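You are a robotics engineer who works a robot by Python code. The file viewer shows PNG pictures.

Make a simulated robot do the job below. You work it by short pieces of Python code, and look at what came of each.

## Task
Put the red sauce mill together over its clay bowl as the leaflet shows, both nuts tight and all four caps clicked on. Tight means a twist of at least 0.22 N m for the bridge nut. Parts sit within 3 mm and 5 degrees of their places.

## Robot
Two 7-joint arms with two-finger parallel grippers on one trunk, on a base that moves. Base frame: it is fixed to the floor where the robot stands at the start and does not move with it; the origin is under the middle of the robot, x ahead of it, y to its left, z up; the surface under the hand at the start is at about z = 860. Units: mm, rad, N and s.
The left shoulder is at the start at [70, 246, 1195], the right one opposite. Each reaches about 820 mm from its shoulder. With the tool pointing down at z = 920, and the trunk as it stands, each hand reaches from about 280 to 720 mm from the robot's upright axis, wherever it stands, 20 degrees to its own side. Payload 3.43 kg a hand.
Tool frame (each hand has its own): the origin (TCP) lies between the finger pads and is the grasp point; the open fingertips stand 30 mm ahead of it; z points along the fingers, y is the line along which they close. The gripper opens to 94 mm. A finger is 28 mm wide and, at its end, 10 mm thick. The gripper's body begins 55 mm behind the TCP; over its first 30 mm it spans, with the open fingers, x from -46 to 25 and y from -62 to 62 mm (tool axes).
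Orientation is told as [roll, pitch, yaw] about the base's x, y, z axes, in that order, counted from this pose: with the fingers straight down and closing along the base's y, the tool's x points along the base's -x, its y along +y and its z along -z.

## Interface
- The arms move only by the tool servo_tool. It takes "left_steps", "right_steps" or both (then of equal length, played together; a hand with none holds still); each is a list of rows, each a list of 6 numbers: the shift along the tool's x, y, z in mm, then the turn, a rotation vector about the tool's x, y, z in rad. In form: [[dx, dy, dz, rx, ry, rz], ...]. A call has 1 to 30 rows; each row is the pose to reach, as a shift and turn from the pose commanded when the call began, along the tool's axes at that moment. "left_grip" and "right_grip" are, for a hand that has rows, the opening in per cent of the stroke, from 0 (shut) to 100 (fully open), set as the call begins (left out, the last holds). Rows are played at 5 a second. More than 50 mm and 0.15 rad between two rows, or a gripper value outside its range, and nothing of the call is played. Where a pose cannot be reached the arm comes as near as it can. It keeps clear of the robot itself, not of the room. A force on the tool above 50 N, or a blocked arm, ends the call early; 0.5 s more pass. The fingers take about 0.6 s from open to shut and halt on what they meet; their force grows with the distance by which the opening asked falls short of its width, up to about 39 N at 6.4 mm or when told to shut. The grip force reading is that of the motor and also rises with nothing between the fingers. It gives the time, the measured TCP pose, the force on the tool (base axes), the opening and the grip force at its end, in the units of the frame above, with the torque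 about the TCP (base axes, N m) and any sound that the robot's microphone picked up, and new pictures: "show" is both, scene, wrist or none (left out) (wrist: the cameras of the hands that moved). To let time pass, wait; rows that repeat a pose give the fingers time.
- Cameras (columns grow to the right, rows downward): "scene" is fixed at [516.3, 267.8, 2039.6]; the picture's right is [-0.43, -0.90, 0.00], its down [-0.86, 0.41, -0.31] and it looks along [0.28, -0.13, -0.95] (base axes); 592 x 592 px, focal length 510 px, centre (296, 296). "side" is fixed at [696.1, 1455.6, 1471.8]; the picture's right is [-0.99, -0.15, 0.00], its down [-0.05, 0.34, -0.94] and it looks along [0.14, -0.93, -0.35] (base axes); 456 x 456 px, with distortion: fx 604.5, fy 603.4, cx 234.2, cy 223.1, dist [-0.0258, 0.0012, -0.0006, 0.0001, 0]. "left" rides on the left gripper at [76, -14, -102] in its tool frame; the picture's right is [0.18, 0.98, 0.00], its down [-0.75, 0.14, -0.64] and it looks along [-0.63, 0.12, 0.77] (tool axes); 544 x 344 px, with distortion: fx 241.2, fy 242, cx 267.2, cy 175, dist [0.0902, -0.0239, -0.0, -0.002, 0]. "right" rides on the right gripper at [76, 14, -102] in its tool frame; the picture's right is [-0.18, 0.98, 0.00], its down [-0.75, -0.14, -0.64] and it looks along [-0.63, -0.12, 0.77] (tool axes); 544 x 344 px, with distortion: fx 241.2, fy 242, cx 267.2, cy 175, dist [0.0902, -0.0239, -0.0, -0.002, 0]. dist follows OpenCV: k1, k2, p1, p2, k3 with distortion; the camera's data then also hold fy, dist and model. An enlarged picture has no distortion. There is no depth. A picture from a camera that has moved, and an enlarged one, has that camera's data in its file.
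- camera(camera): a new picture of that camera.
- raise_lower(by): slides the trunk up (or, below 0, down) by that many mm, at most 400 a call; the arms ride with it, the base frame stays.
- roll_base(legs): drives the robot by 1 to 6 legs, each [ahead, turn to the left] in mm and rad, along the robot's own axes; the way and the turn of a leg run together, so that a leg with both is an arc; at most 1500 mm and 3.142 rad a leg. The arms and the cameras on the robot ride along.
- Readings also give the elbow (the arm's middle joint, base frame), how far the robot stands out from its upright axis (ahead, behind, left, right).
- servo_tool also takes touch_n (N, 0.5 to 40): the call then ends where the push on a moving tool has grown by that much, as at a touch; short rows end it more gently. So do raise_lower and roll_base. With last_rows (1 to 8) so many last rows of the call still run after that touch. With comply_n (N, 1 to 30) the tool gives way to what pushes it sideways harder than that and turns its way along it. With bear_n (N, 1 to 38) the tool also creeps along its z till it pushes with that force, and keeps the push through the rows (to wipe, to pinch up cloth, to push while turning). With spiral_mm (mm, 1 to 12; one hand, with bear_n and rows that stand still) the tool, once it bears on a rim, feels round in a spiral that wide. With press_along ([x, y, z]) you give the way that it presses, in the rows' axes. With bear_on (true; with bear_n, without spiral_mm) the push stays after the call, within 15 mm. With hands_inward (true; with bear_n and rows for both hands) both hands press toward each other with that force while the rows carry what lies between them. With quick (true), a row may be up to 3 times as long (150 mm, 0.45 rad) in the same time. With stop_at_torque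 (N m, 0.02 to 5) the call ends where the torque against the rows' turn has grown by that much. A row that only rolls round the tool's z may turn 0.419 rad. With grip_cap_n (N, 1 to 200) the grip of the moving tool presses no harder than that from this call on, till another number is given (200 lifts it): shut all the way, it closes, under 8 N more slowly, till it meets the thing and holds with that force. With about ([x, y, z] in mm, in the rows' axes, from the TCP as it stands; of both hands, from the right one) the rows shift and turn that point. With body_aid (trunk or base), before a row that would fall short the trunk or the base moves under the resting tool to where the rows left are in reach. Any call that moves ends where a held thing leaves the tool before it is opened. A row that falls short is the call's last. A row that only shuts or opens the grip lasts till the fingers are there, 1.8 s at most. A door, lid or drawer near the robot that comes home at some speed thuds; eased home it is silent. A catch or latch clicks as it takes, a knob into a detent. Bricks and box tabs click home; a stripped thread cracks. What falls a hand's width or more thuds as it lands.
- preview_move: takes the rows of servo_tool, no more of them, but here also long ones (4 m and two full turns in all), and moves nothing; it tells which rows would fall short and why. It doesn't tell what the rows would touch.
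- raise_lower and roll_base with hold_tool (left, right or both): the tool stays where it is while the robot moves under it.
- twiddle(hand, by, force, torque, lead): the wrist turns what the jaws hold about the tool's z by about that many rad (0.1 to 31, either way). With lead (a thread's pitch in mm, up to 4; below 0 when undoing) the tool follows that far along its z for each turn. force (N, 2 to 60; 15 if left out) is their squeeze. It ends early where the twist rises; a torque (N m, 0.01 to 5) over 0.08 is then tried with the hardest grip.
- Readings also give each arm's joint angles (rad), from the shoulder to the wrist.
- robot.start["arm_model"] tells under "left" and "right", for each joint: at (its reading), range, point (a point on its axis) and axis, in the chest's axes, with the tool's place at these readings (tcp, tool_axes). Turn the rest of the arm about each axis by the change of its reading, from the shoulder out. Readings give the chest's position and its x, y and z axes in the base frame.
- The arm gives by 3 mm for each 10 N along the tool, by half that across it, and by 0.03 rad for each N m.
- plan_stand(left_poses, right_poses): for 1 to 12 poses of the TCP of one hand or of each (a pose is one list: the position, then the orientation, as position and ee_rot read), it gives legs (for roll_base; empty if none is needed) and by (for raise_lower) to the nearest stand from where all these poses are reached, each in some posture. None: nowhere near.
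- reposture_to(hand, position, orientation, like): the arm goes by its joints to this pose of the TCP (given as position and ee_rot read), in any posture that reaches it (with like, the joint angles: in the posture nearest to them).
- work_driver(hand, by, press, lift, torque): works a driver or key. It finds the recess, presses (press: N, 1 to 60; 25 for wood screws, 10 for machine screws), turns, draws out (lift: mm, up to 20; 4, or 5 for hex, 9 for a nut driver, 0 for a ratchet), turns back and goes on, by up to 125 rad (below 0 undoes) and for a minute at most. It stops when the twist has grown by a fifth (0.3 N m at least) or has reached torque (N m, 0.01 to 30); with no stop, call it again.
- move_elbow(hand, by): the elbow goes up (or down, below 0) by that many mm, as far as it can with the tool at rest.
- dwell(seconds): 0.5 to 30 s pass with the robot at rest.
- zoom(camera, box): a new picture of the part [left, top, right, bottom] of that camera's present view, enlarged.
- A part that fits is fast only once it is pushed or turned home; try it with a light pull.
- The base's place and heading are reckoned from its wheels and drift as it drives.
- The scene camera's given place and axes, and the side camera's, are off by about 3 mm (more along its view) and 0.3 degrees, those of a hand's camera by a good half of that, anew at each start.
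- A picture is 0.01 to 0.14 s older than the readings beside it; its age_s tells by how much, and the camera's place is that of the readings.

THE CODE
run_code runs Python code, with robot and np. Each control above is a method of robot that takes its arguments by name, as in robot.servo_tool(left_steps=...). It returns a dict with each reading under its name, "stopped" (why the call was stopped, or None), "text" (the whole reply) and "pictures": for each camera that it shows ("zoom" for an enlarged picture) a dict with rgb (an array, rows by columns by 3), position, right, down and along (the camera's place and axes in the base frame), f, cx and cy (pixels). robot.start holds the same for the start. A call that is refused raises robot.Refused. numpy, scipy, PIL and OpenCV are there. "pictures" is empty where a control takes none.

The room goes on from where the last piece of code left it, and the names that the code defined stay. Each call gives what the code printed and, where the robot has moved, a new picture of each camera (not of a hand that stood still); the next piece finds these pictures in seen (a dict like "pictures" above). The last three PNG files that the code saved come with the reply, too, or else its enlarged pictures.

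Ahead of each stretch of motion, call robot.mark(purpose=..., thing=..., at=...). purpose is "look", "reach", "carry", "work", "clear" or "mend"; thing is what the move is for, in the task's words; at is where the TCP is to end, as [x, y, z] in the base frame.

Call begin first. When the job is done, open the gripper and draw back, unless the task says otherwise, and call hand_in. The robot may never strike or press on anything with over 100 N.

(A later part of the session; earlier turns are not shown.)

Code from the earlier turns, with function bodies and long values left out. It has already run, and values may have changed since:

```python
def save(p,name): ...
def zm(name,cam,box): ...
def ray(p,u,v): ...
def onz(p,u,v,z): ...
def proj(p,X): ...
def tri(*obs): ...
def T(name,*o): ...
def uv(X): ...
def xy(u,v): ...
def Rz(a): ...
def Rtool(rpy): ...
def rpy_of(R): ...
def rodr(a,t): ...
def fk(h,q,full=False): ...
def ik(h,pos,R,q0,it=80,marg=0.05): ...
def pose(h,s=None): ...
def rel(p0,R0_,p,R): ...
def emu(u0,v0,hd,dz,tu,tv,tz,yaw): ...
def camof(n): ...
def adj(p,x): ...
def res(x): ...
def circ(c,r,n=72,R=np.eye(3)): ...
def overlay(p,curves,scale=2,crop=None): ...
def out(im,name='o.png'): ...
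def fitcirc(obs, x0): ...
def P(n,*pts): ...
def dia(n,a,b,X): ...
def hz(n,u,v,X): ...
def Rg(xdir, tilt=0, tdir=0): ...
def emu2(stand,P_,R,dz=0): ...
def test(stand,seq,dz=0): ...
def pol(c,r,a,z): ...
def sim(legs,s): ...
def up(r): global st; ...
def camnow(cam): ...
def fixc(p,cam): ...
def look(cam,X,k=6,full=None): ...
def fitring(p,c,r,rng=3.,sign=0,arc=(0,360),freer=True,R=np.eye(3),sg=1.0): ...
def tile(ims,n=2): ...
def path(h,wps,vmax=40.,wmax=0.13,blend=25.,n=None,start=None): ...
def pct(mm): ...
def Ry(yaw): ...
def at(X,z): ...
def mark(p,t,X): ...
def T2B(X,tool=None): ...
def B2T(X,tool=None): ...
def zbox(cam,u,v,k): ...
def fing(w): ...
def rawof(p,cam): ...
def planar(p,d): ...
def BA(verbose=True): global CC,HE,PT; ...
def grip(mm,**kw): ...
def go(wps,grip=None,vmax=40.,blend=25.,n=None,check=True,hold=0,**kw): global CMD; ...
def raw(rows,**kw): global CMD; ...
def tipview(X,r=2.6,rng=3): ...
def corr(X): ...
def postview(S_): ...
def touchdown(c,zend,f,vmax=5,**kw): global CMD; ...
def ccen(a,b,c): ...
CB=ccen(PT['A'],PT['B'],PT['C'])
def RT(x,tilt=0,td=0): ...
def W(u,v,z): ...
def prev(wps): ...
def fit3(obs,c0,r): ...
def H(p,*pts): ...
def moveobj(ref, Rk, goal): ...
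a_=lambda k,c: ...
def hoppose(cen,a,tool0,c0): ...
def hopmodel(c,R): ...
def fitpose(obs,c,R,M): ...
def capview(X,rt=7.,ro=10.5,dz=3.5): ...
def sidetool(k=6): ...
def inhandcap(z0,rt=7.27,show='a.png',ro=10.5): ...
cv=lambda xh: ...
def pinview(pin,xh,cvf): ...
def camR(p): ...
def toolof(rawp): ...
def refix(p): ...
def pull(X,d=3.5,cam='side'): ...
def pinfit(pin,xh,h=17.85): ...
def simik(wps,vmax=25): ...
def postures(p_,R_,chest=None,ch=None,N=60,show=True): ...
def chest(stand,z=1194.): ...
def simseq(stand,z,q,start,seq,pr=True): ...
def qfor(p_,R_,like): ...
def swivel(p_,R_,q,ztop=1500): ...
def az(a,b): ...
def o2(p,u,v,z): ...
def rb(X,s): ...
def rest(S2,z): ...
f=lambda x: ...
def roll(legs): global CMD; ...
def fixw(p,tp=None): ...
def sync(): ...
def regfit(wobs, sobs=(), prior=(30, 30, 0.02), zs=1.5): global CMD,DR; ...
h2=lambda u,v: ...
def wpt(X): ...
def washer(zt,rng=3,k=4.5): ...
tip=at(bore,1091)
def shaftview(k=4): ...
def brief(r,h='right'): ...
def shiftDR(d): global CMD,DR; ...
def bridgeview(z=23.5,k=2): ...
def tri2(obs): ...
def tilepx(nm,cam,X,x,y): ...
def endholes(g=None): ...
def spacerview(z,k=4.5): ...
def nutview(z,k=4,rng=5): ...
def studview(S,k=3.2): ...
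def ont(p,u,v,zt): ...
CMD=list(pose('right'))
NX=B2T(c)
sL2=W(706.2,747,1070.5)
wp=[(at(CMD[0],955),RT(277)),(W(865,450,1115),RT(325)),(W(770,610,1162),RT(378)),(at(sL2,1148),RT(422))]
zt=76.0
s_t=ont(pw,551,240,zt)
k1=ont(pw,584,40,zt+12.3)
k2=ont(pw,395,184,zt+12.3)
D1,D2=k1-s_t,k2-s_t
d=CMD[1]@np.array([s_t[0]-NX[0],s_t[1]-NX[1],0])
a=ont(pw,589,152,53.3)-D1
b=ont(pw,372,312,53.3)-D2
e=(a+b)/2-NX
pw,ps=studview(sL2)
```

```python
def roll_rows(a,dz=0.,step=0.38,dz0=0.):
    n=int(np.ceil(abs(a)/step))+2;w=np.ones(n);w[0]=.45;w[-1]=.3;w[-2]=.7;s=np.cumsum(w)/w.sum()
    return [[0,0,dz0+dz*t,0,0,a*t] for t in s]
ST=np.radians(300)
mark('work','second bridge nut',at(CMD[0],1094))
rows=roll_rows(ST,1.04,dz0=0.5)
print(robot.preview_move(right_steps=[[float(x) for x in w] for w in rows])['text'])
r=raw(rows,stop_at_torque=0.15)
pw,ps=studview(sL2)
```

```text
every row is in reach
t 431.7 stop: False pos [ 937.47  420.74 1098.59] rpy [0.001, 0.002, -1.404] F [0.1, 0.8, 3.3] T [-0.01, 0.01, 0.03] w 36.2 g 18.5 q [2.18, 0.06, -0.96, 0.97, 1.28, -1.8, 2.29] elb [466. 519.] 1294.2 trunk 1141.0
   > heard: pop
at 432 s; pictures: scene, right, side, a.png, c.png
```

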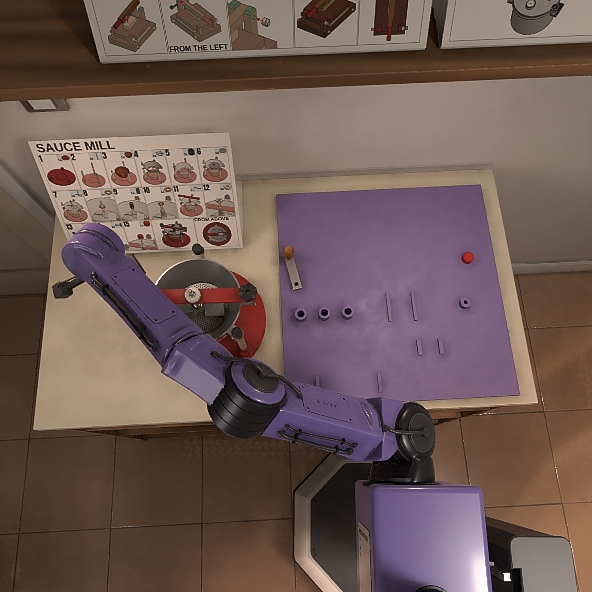

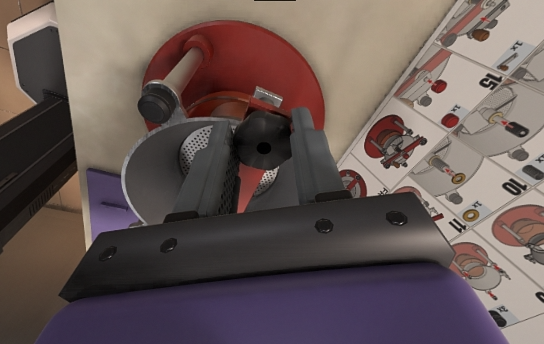

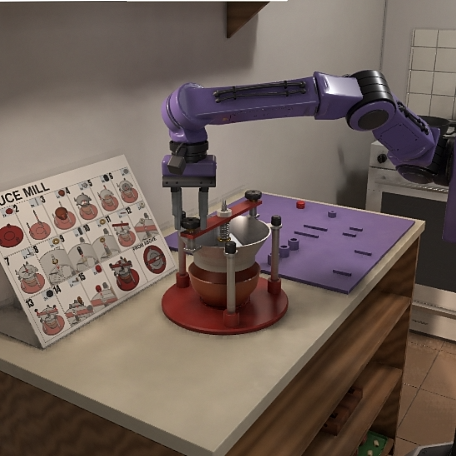

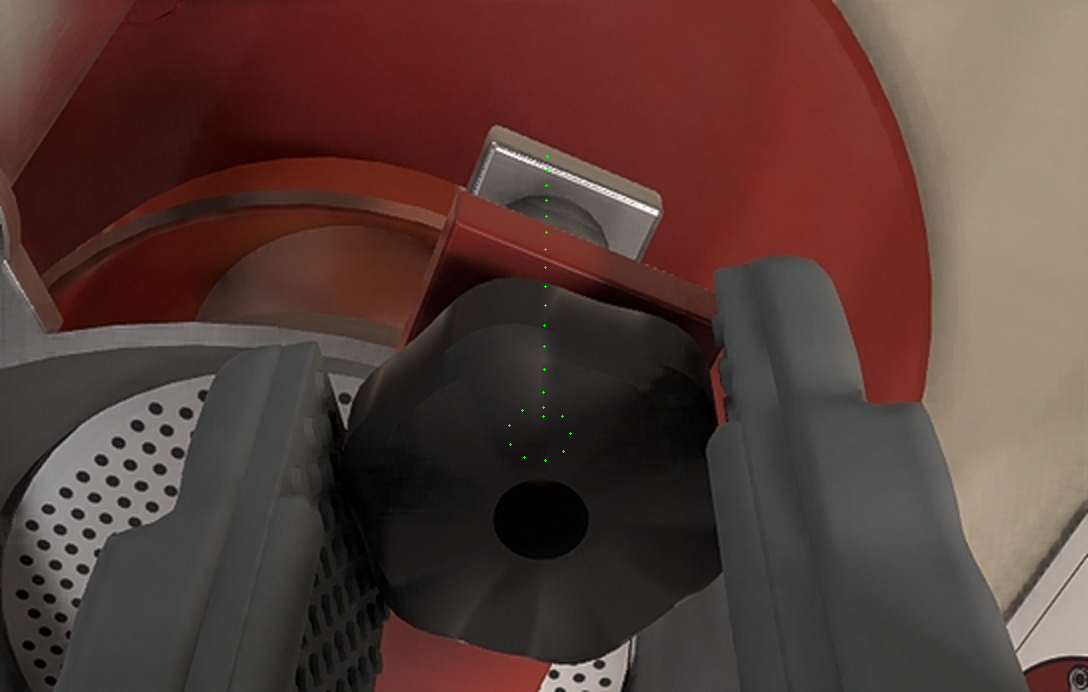

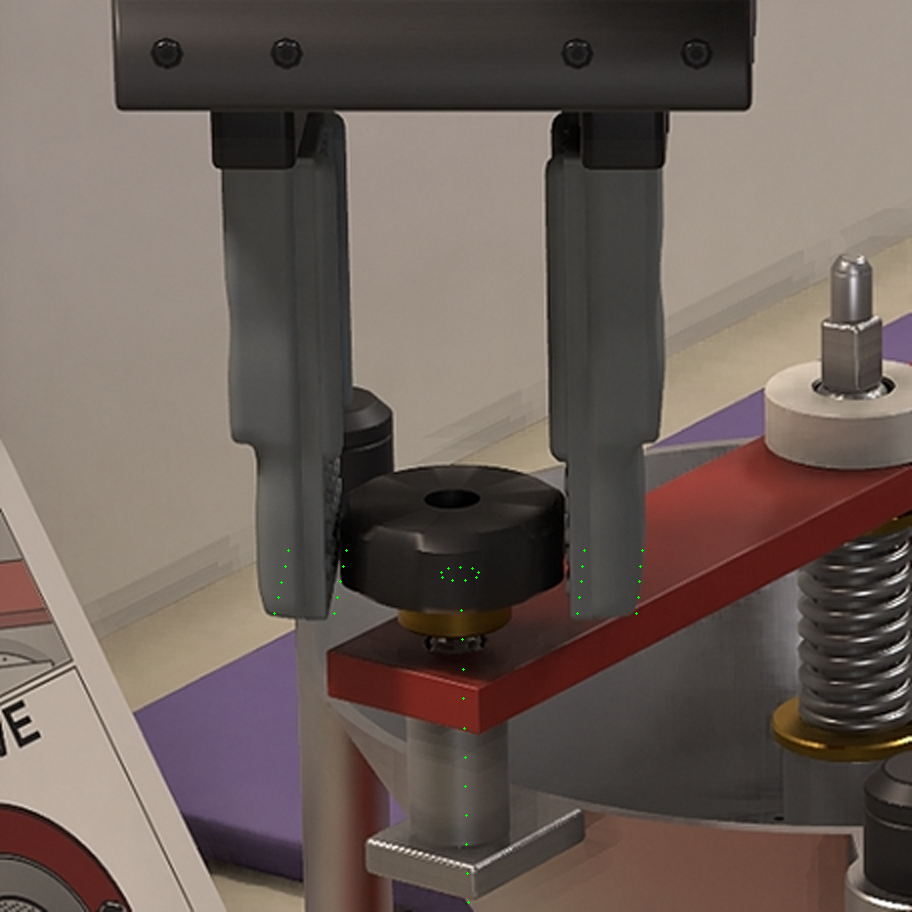

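```python
def nutz(S=None):
    S=sL2 if S is None else S
    p=look('side',at(S,1070),6);return p
p0=nutz()
grip(46)
p1=nutz()
def crop(p,X,k=4,h=300,w=250):
    c=proj(p,X).astype(int);im=overlay(p,[],k);return im[max(0,c[1]*k-h):c[1]*k+h,max(0,c[0]*k-w):c[0]*k+w]
out(tile([crop(p0,at(sL2,1066),4,300,330),crop(p1,at(sL2,1066),4,300,330)]),'a.png')
ps=look('side',at(CB,970),2.6);out(overlay(ps,[],2),'b.png')
```

```text
t 432.2 stop: False pos [ 937.42  420.29 1097.91] rpy [0.003, -0.0, -1.407] F [-0.1, 0.3, 0.2] T [0.03, -0.01, -0.02] w 45.9 g 0.1 q [2.18, 0.05, -0.96, 0.97, 1.28, -1.79, 2.29] elb [465. 519.] 1292.1 trunk 1141.0
   > heard: snap
at 432 s; pictures: scene, right, side, a.png, b.png
```

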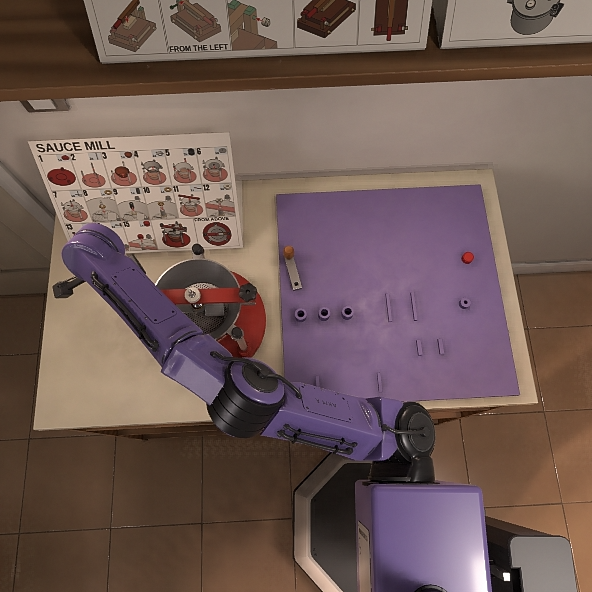

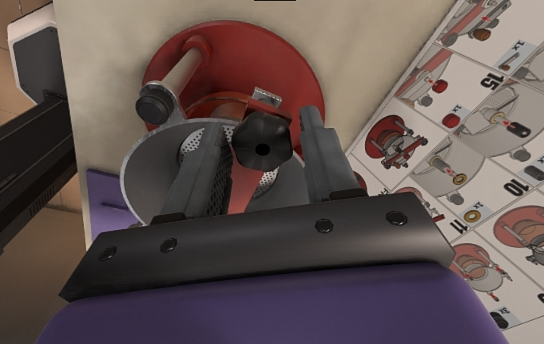

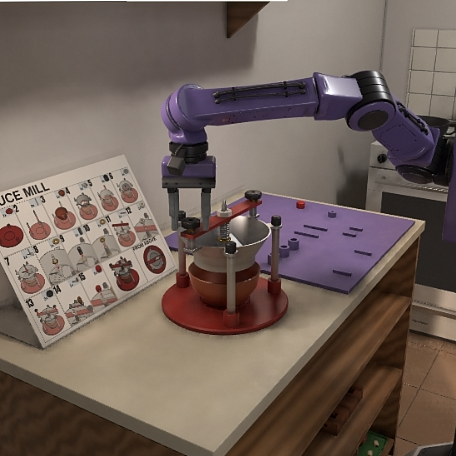

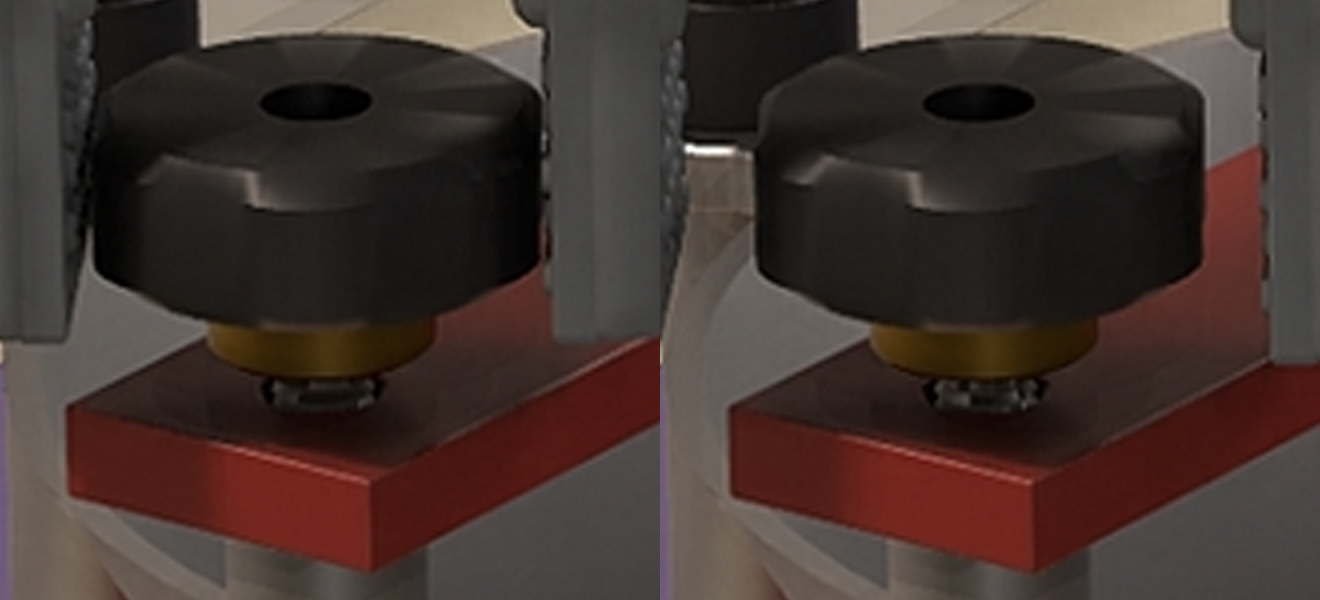

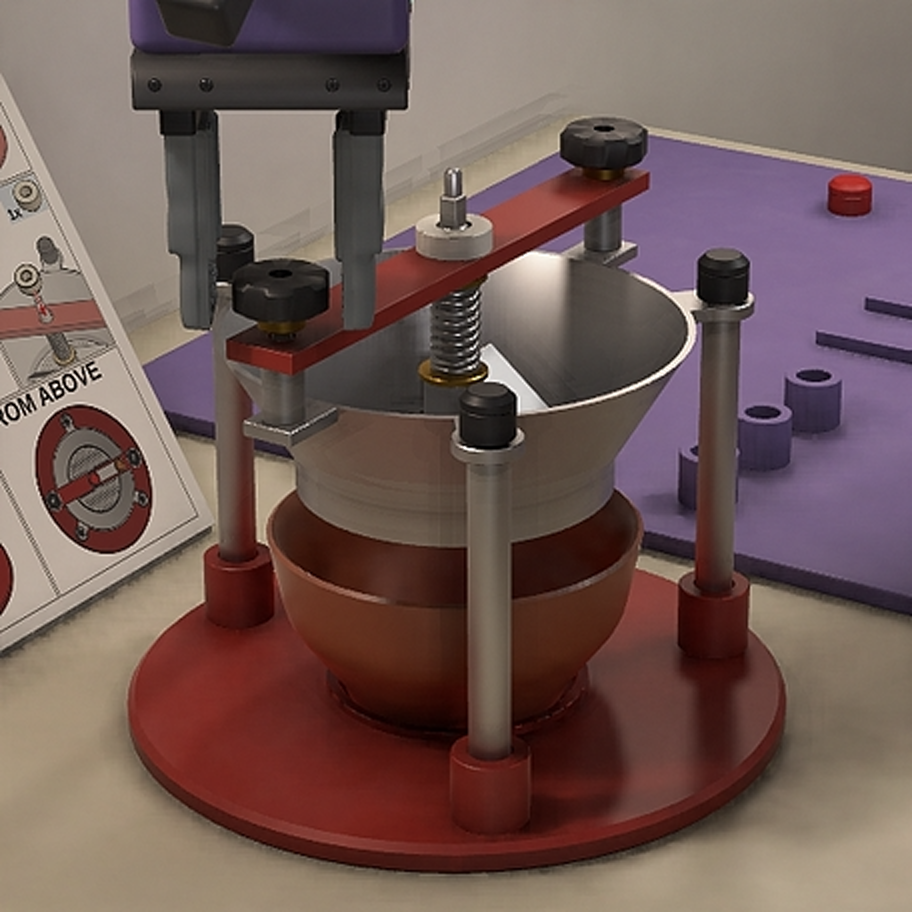

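```python
c=nutview(15.0,rng=3);e=B2T(c)
rows=[[e[0]*w[5]/-ST,e[1]*w[5]/-ST,-0.6*w[5]/-ST,0,0,w[5]] for w in roll_rows(-ST)]
r=raw(rows)
c=nutview(15.6,rng=3)
```

```text
hole [-0.73 -0.95 15.  ] 4.35 0.99
t 435.9 stop: False pos [ 938.33  420.66 1098.7 ] rpy [0.001, 0.002, -2.446] F [0.1, 0.1, -0.6] T [0.01, 0.04, -0.02] w 45.9 g 0.0 q [2.39, 0.3, -0.44, 0.97, 0.59, -1.65, -2.76] elb [519. 477.] 1324.5 trunk 1141.9
hole [ 0.12  0.11 15.6 ] 4.29 0.95
at 436 s; pictures: scene, right, side, a.png
```

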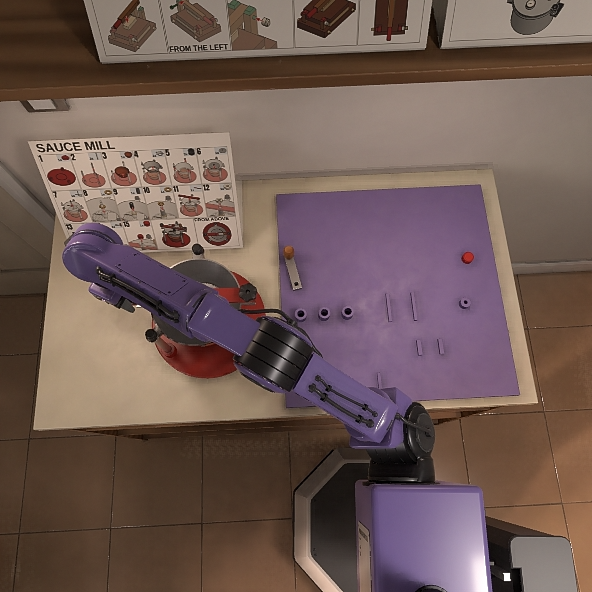

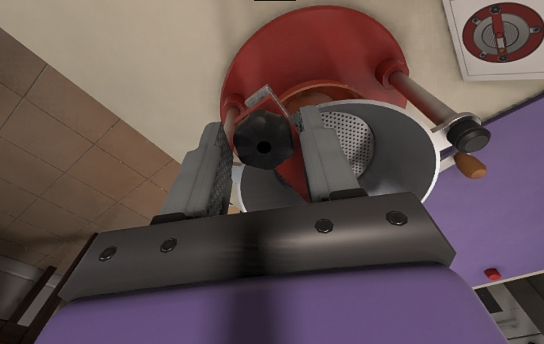

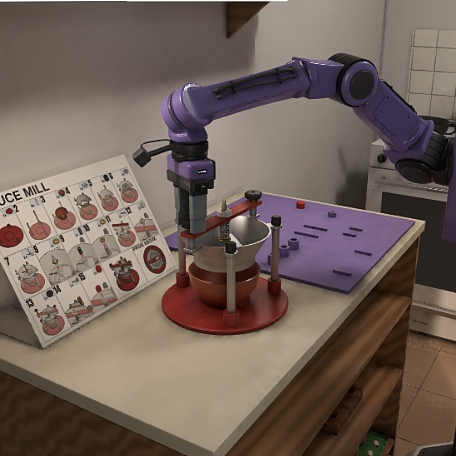

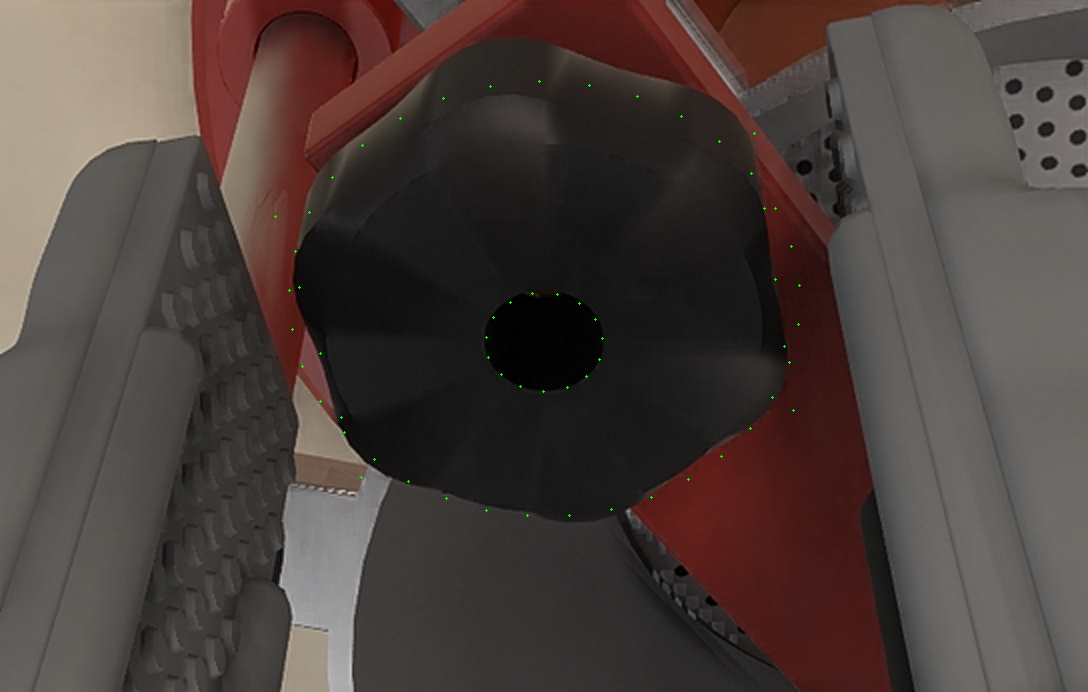

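```python
r=up(robot.twiddle(hand='right',by=13,force=10,torque=0.08,lead=1.25));brief(r);CMD=list(pose('right'))
p2=nutz()
out(tile([crop(p1,at(sL2,1066),4,300,330),crop(p2,at(sL2,1066),4,300,330)]),'b.png')
c=nutview(15.6,rng=3)
```

```text
t 477.5 stop: False pos [ 937.19  418.74 1096.27] rpy [0.005, -0.0, 0.259] F [-0.1, -0.6, 0.0] T [0.01, -0.03, -0.01] w 55.5 g 0.1 q [2.4, 0.32, -0.4, 0.98, 0.54, -1.63, 0.83] elb [524. 474.] 1322.7 trunk 1141.9
   > fingers rolled: 13.003
   > strokes: 5
hole [-0.18  0.05 15.6 ] 4.29 1.0
at 478 s; pictures: scene, right, side, b.png, a.png
```

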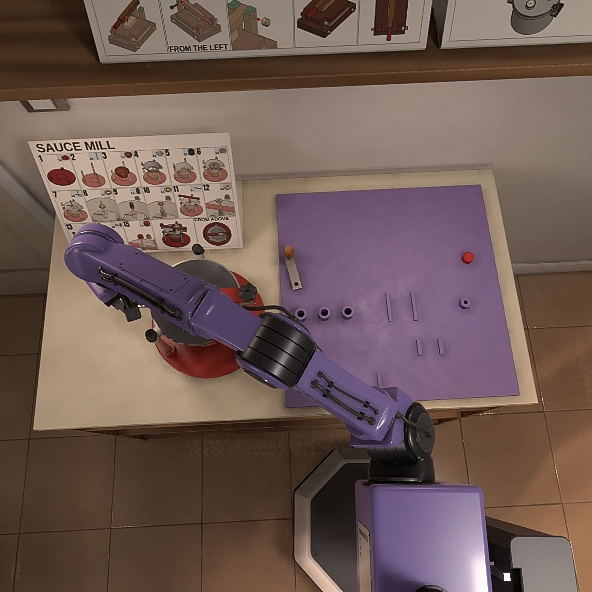

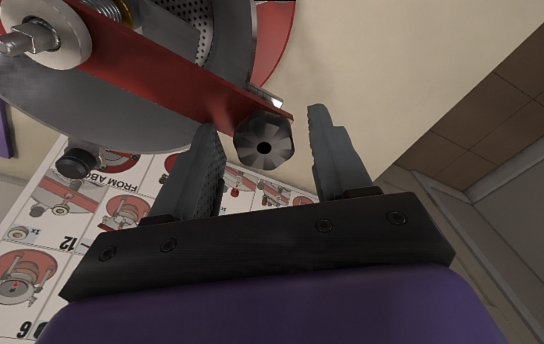

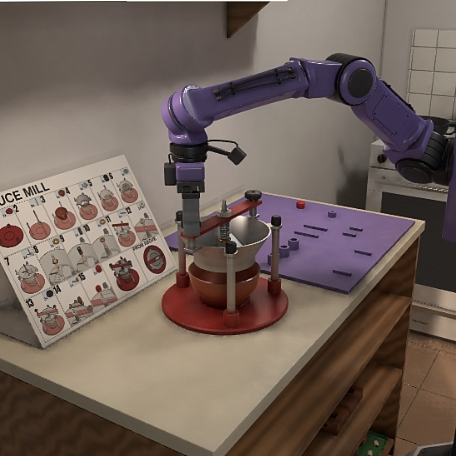

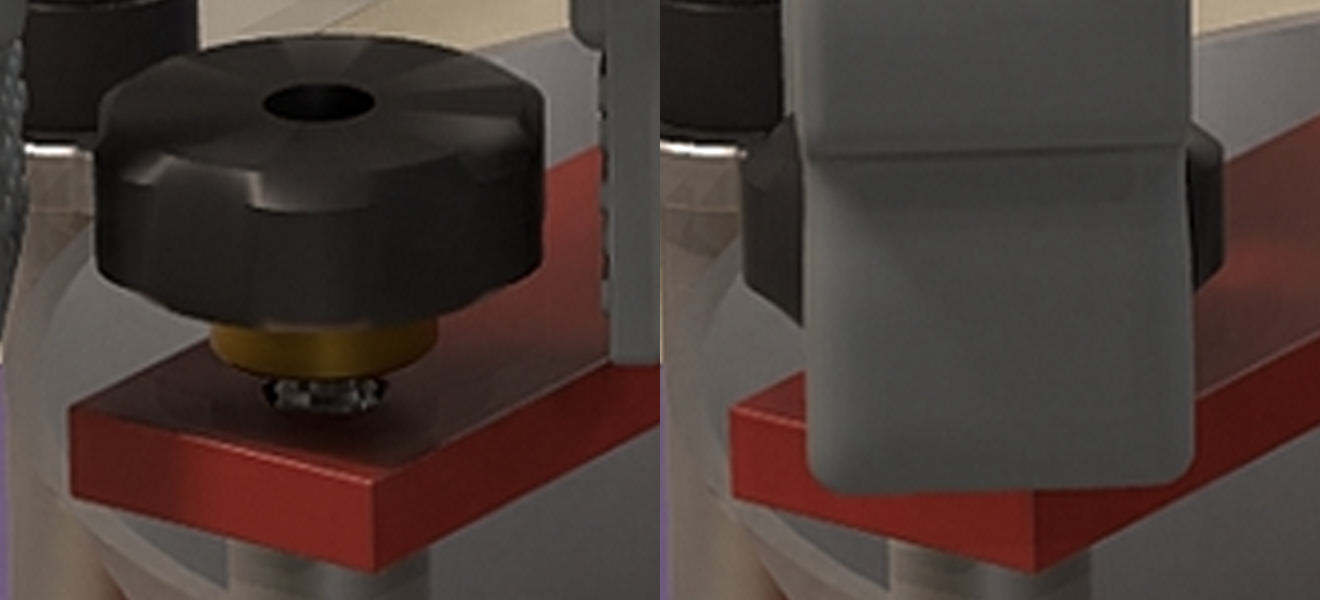

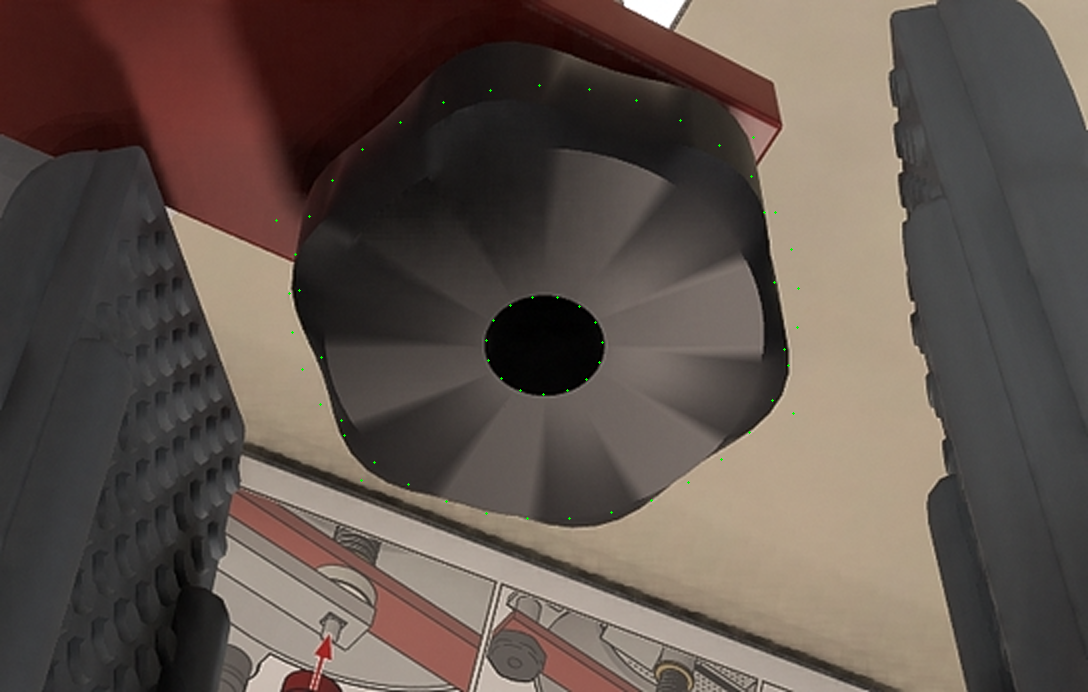

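```python
r=up(robot.twiddle(hand='right',by=8.5,force=10,torque=0.08,lead=1.25));brief(r);CMD=list(pose('right'))
p2=nutz()
out(tile([crop(p1,at(sL2,1066),4,300,330),crop(p2,at(sL2,1066),4,300,330)]),'b.png')
c=nutview(15.6,rng=3)
```

```text
t 515.6 stop: True pos [ 937.96  420.13 1094.3 ] rpy [0.008, 0.004, 0.524] F [-0.6, -0.8, 0.0] T [0.02, -0.03, -0.02] w 56.4 g 0.0 q [2.42, 0.4, -0.28, 0.97, 0.4, -1.65, 0.64] elb [541. 465.] 1320.6 trunk 1141.9
   > fingers rolled: 6.772
   > strokes: 5
   > stopped: the twist at the wrist rose to the torque asked for
hole [-0.43 -0.43 15.6 ] 4.3 1.0
at 516 s; pictures: scene, right, side, b.png, a.png
```

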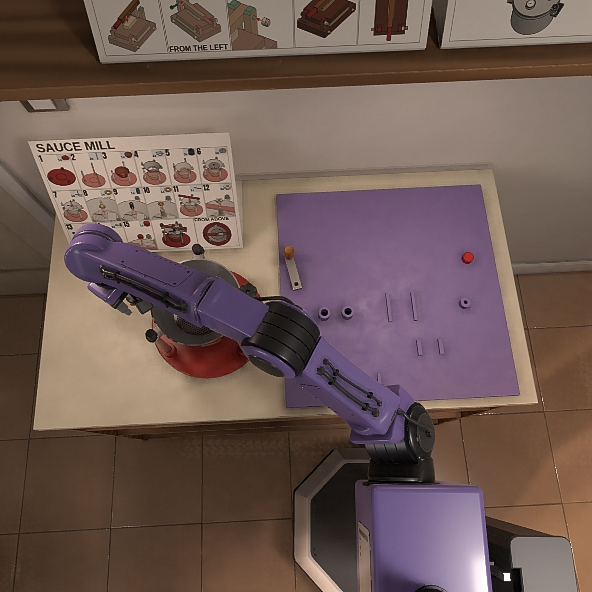

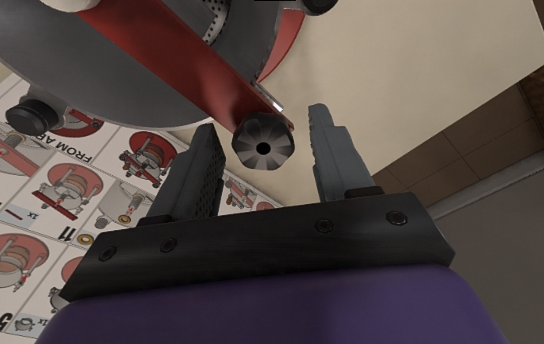

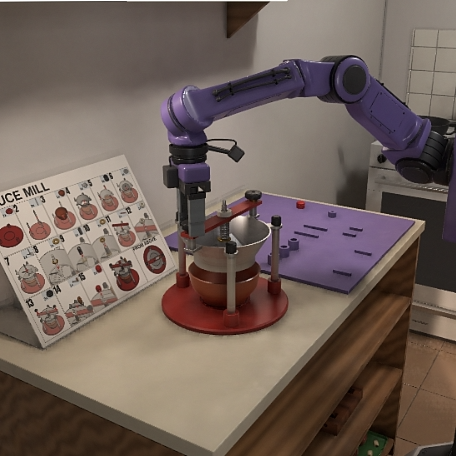

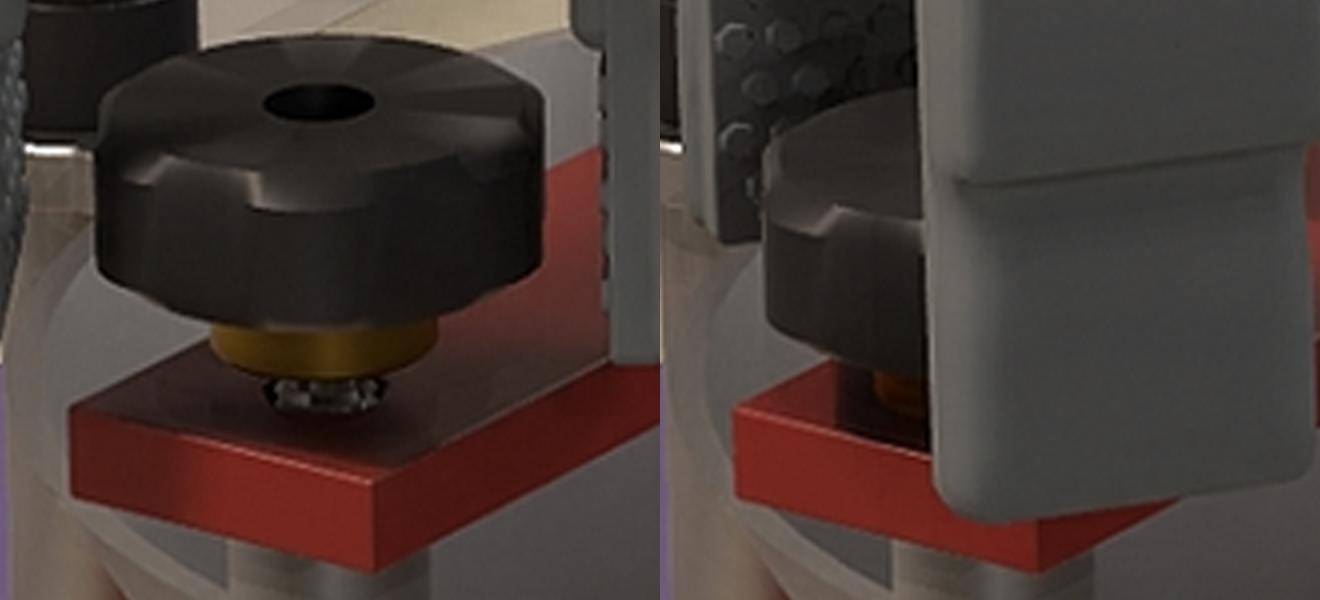

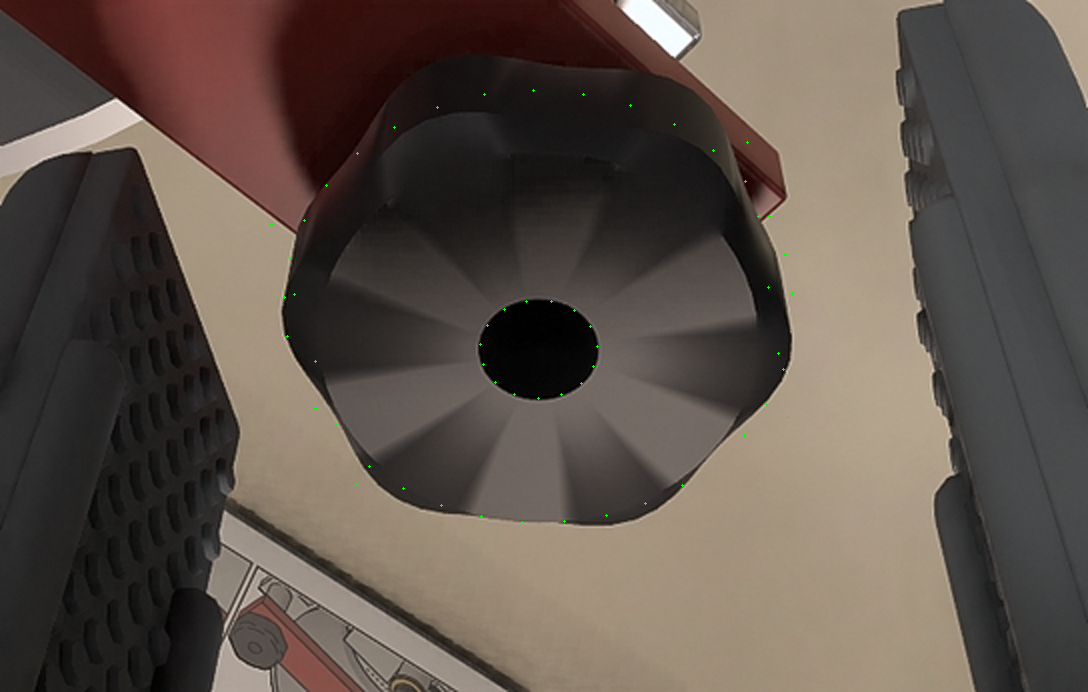

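```python
raw([[-0.3,-0.3,0,0,0,-0.1],[-0.3,-0.3,0,0,0,-0.2]],right_grip=pct(46))
grip(0,grip_cap_n=25)
r=raw([[0,0,0,0,0,0.012*i] for i in range(1,26)],stop_at_torque=0.2)
ps=look('side',at(tip,1065),4);out(overlay(ps,[],2),'b.png')
```

```text
t 516.5 stop: False pos [ 937.85  419.54 1094.28] rpy [0.005, 0.009, 0.723] F [0.1, 0.3, 0.1] T [-0.02, 0.0, -0.02] w 46.6 g 0.0 q [2.42, 0.42, -0.24, 0.96, 0.36, -1.66, 0.46] elb [546. 464.] 1320.6 trunk 1141.9
t 517.4 stop: False pos [ 937.38  419.91 1094.06] rpy [0.005, 0.009, 0.724] F [0.0, -0.3, 0.3] T [0.04, -0.03, 0.0] w 35.9 g 22.9 q [2.42, 0.42, -0.24, 0.96, 0.36, -1.66, 0.46] elb [546. 464.] 1320.6 trunk 1141.9
t 523.7 stop: True pos [ 936.78  418.66 1094.11] rpy [0.008, 0.008, 0.491] F [1.3, 0.4, 0.3] T [-0.02, 0.05, 0.02] w 35.9 g 23.2 q [2.42, 0.39, -0.28, 0.97, 0.41, -1.65, 0.67] elb [540. 465.] 1323.7 trunk 1141.9
   > heard: pop
   > stopped in row 22 (right hand): the torque grew by the amount asked; the commanded pose is now the measured one
at 524 s; pictures: scene, right, side, b.png
```

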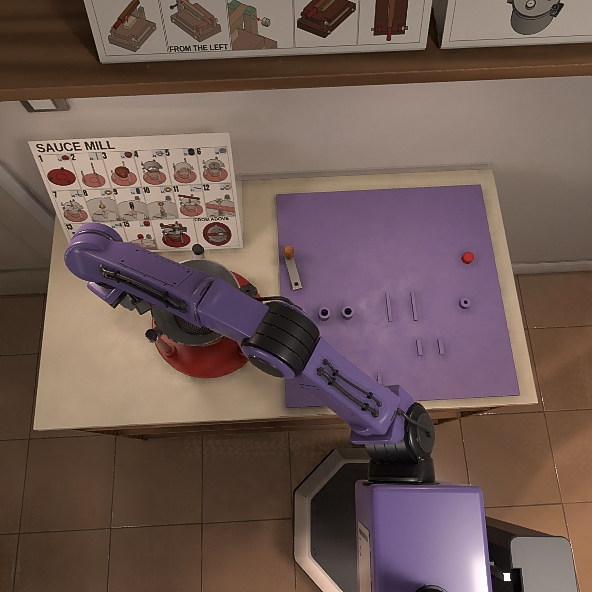

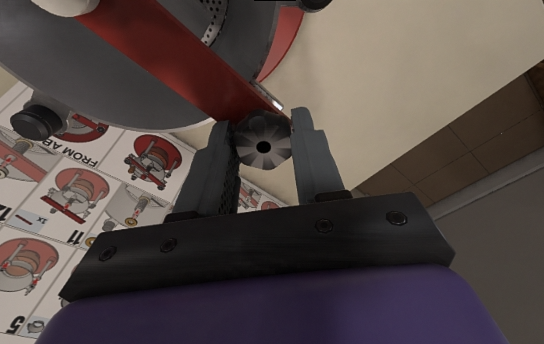

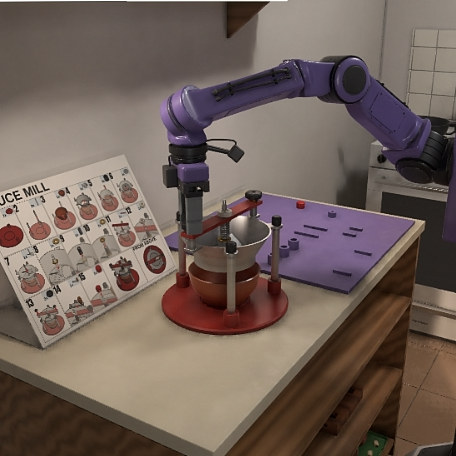

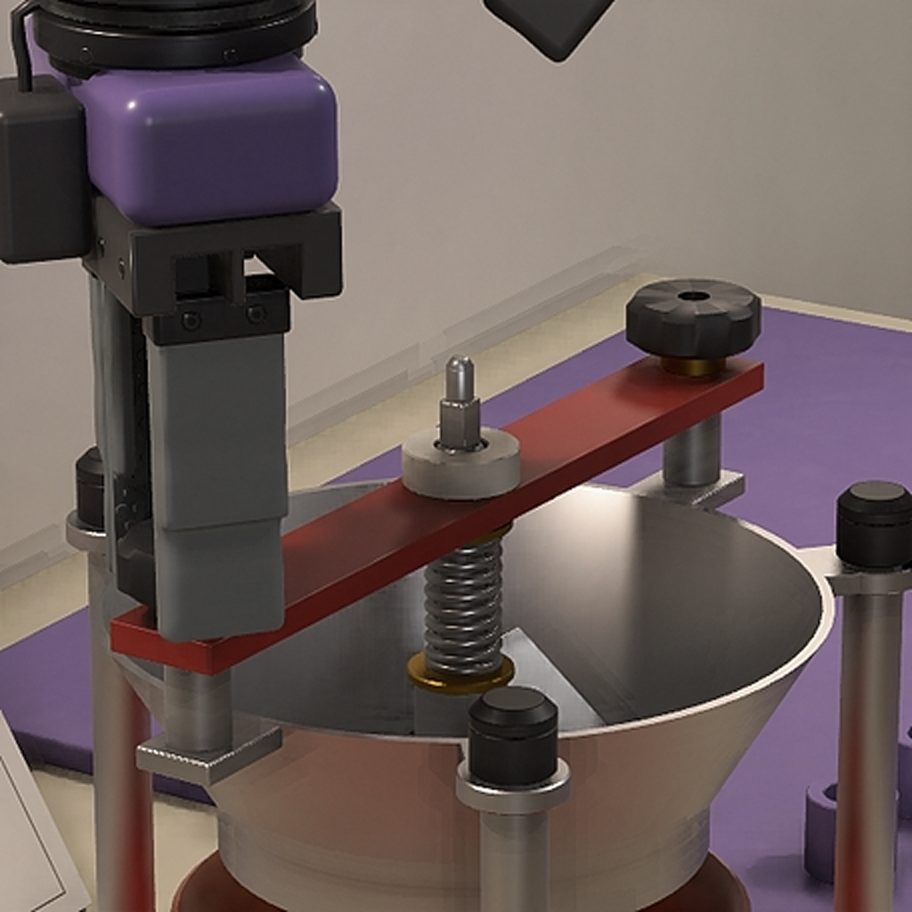

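```python
r=raw([[0,0,0,0,0,0.012*i] for i in range(1,26)],stop_at_torque=0.30)
ps=look('side',at(tip,1065),4);out(overlay(ps,[],2),'b.png')
c=nutview(15.6,rng=3)
```

```text
t 531.4 stop: False pos [ 937.39  418.83 1093.3 ] rpy [0.004, 0.008, 0.199] F [0.3, -0.9, 0.6] T [-0.01, -0.07, 0.14] w 35.1 g 22.8 q [2.41, 0.36, -0.34, 0.97, 0.47, -1.64, 0.93] elb [532. 472.] 1322.8 trunk 1141.9
   > heard: pop
hole [-0.71 -0.13 15.6 ] 4.3 1.0
at 531 s; pictures: scene, right, side, b.png, a.png
```

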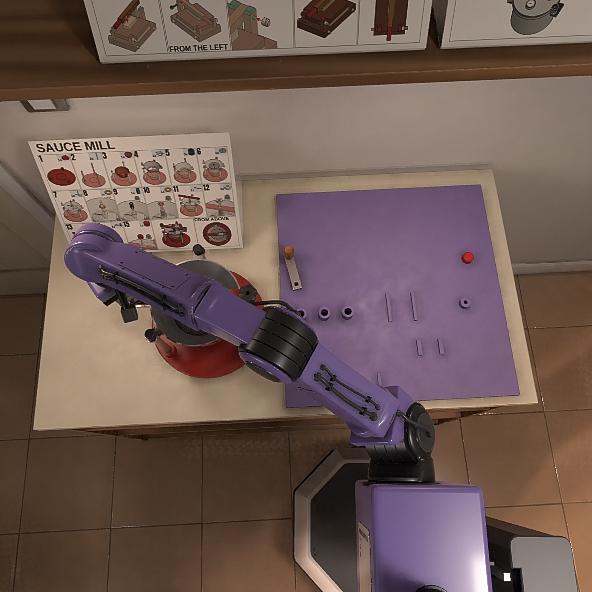

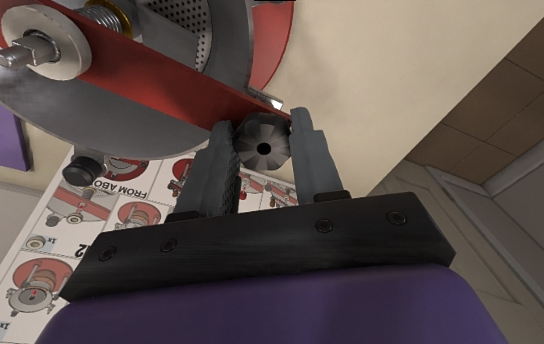

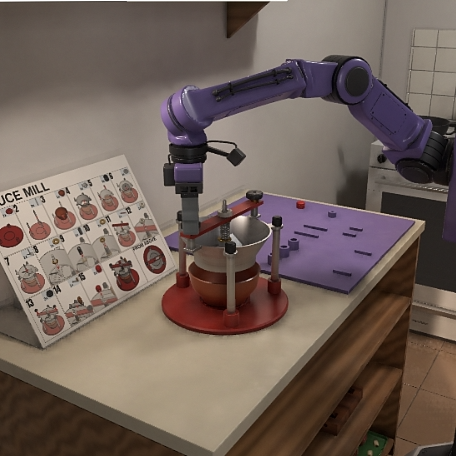

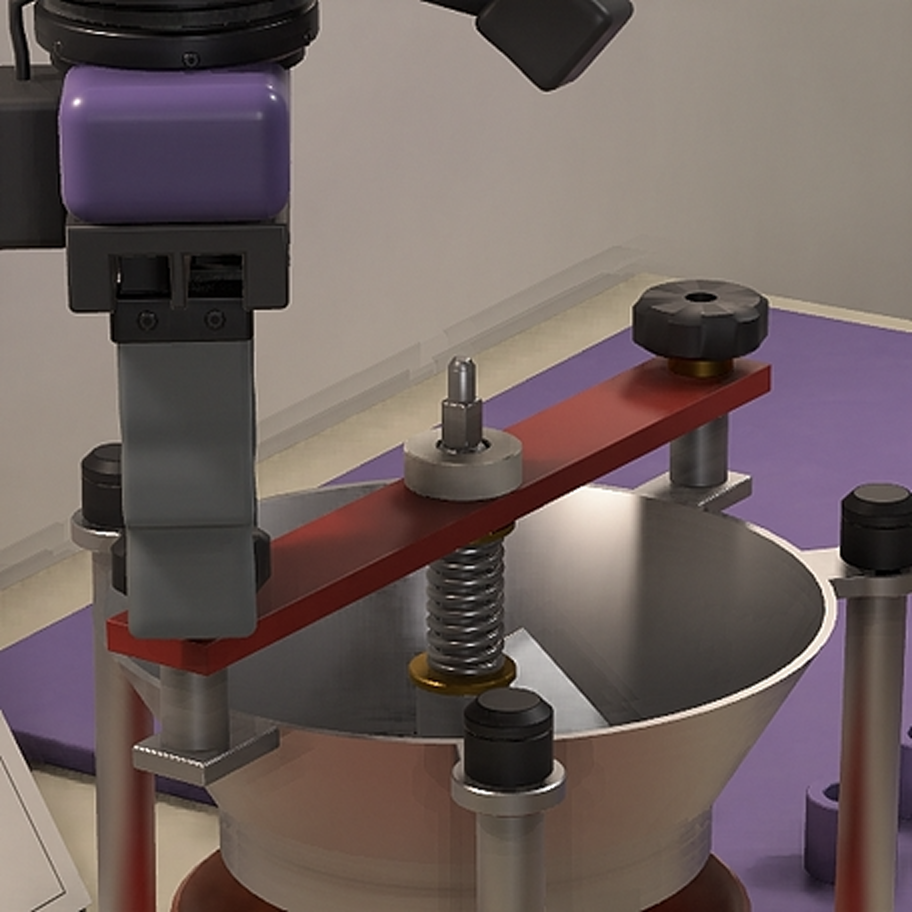

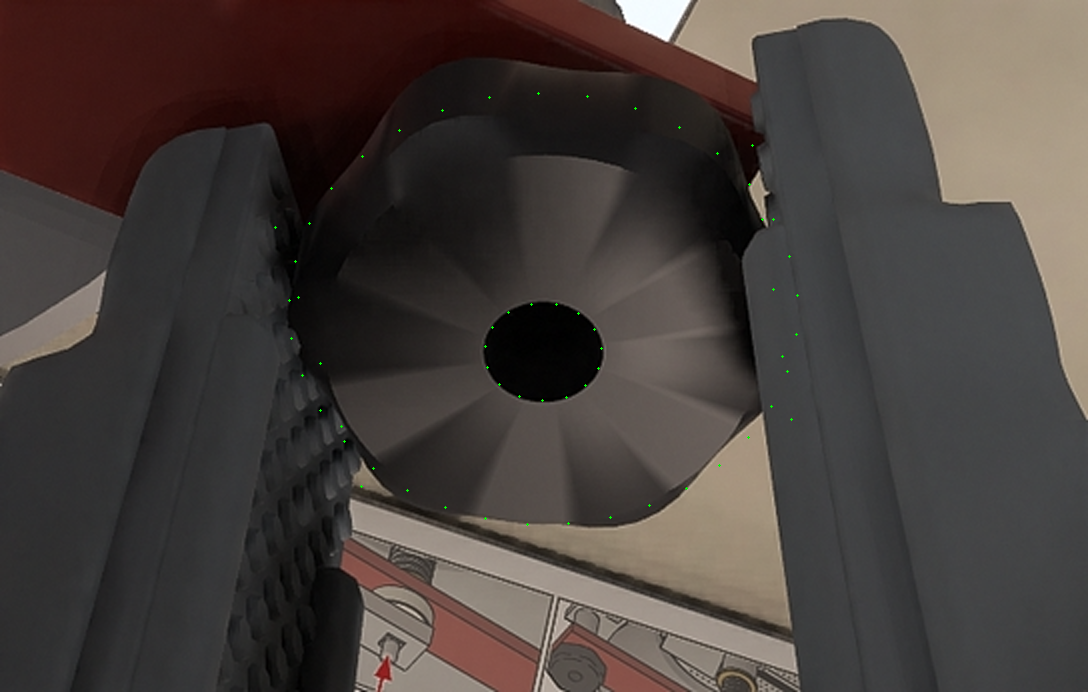

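```python
r=grip(0,grip_cap_n=200);t0=r['right_wrist_torque'][2]
pa=look('right',T2B([0,0,15.6])[0],4)
r=raw([[0,0,0,0,0,0.022*i] for i in range(1,19)],stop_at_torque=float(max(0.1,0.33-t0)))
pb=look('right',T2B([0,0,15.6])[0],4)
out(tile([pa['rgb'],pb['rgb']]).astype(np.uint8),'a.png')
ps=look('side',at(tip,1065),4);out(overlay(ps,[],2),'b.png')
```

```text
t 532.0 stop: False pos [ 936.54  419.89 1094.49] rpy [0.002, 0.007, 0.199] F [1.2, -0.9, -0.2] T [-0.05, -0.04, 0.18] w 35.0 g 38.3 q [2.41, 0.36, -0.34, 0.98, 0.47, -1.64, 0.93] elb [532. 473.] 1322.8 trunk 1141.9
t 533.3 stop: True pos [ 937.38  421.   1095.28] rpy [0.004, 0.008, 0.158] F [0.7, -1.1, -0.3] T [0.02, 0.01, 0.06] w 34.9 g 38.1 q [2.41, 0.36, -0.34, 0.98, 0.48, -1.64, 0.97] elb [534. 473.] 1325.4 trunk 1141.9
   > stopped in row 3 (right hand): the torque grew by the amount asked; the commanded pose is now the measured one
at 533 s; pictures: scene, side, a.png, b.png
```

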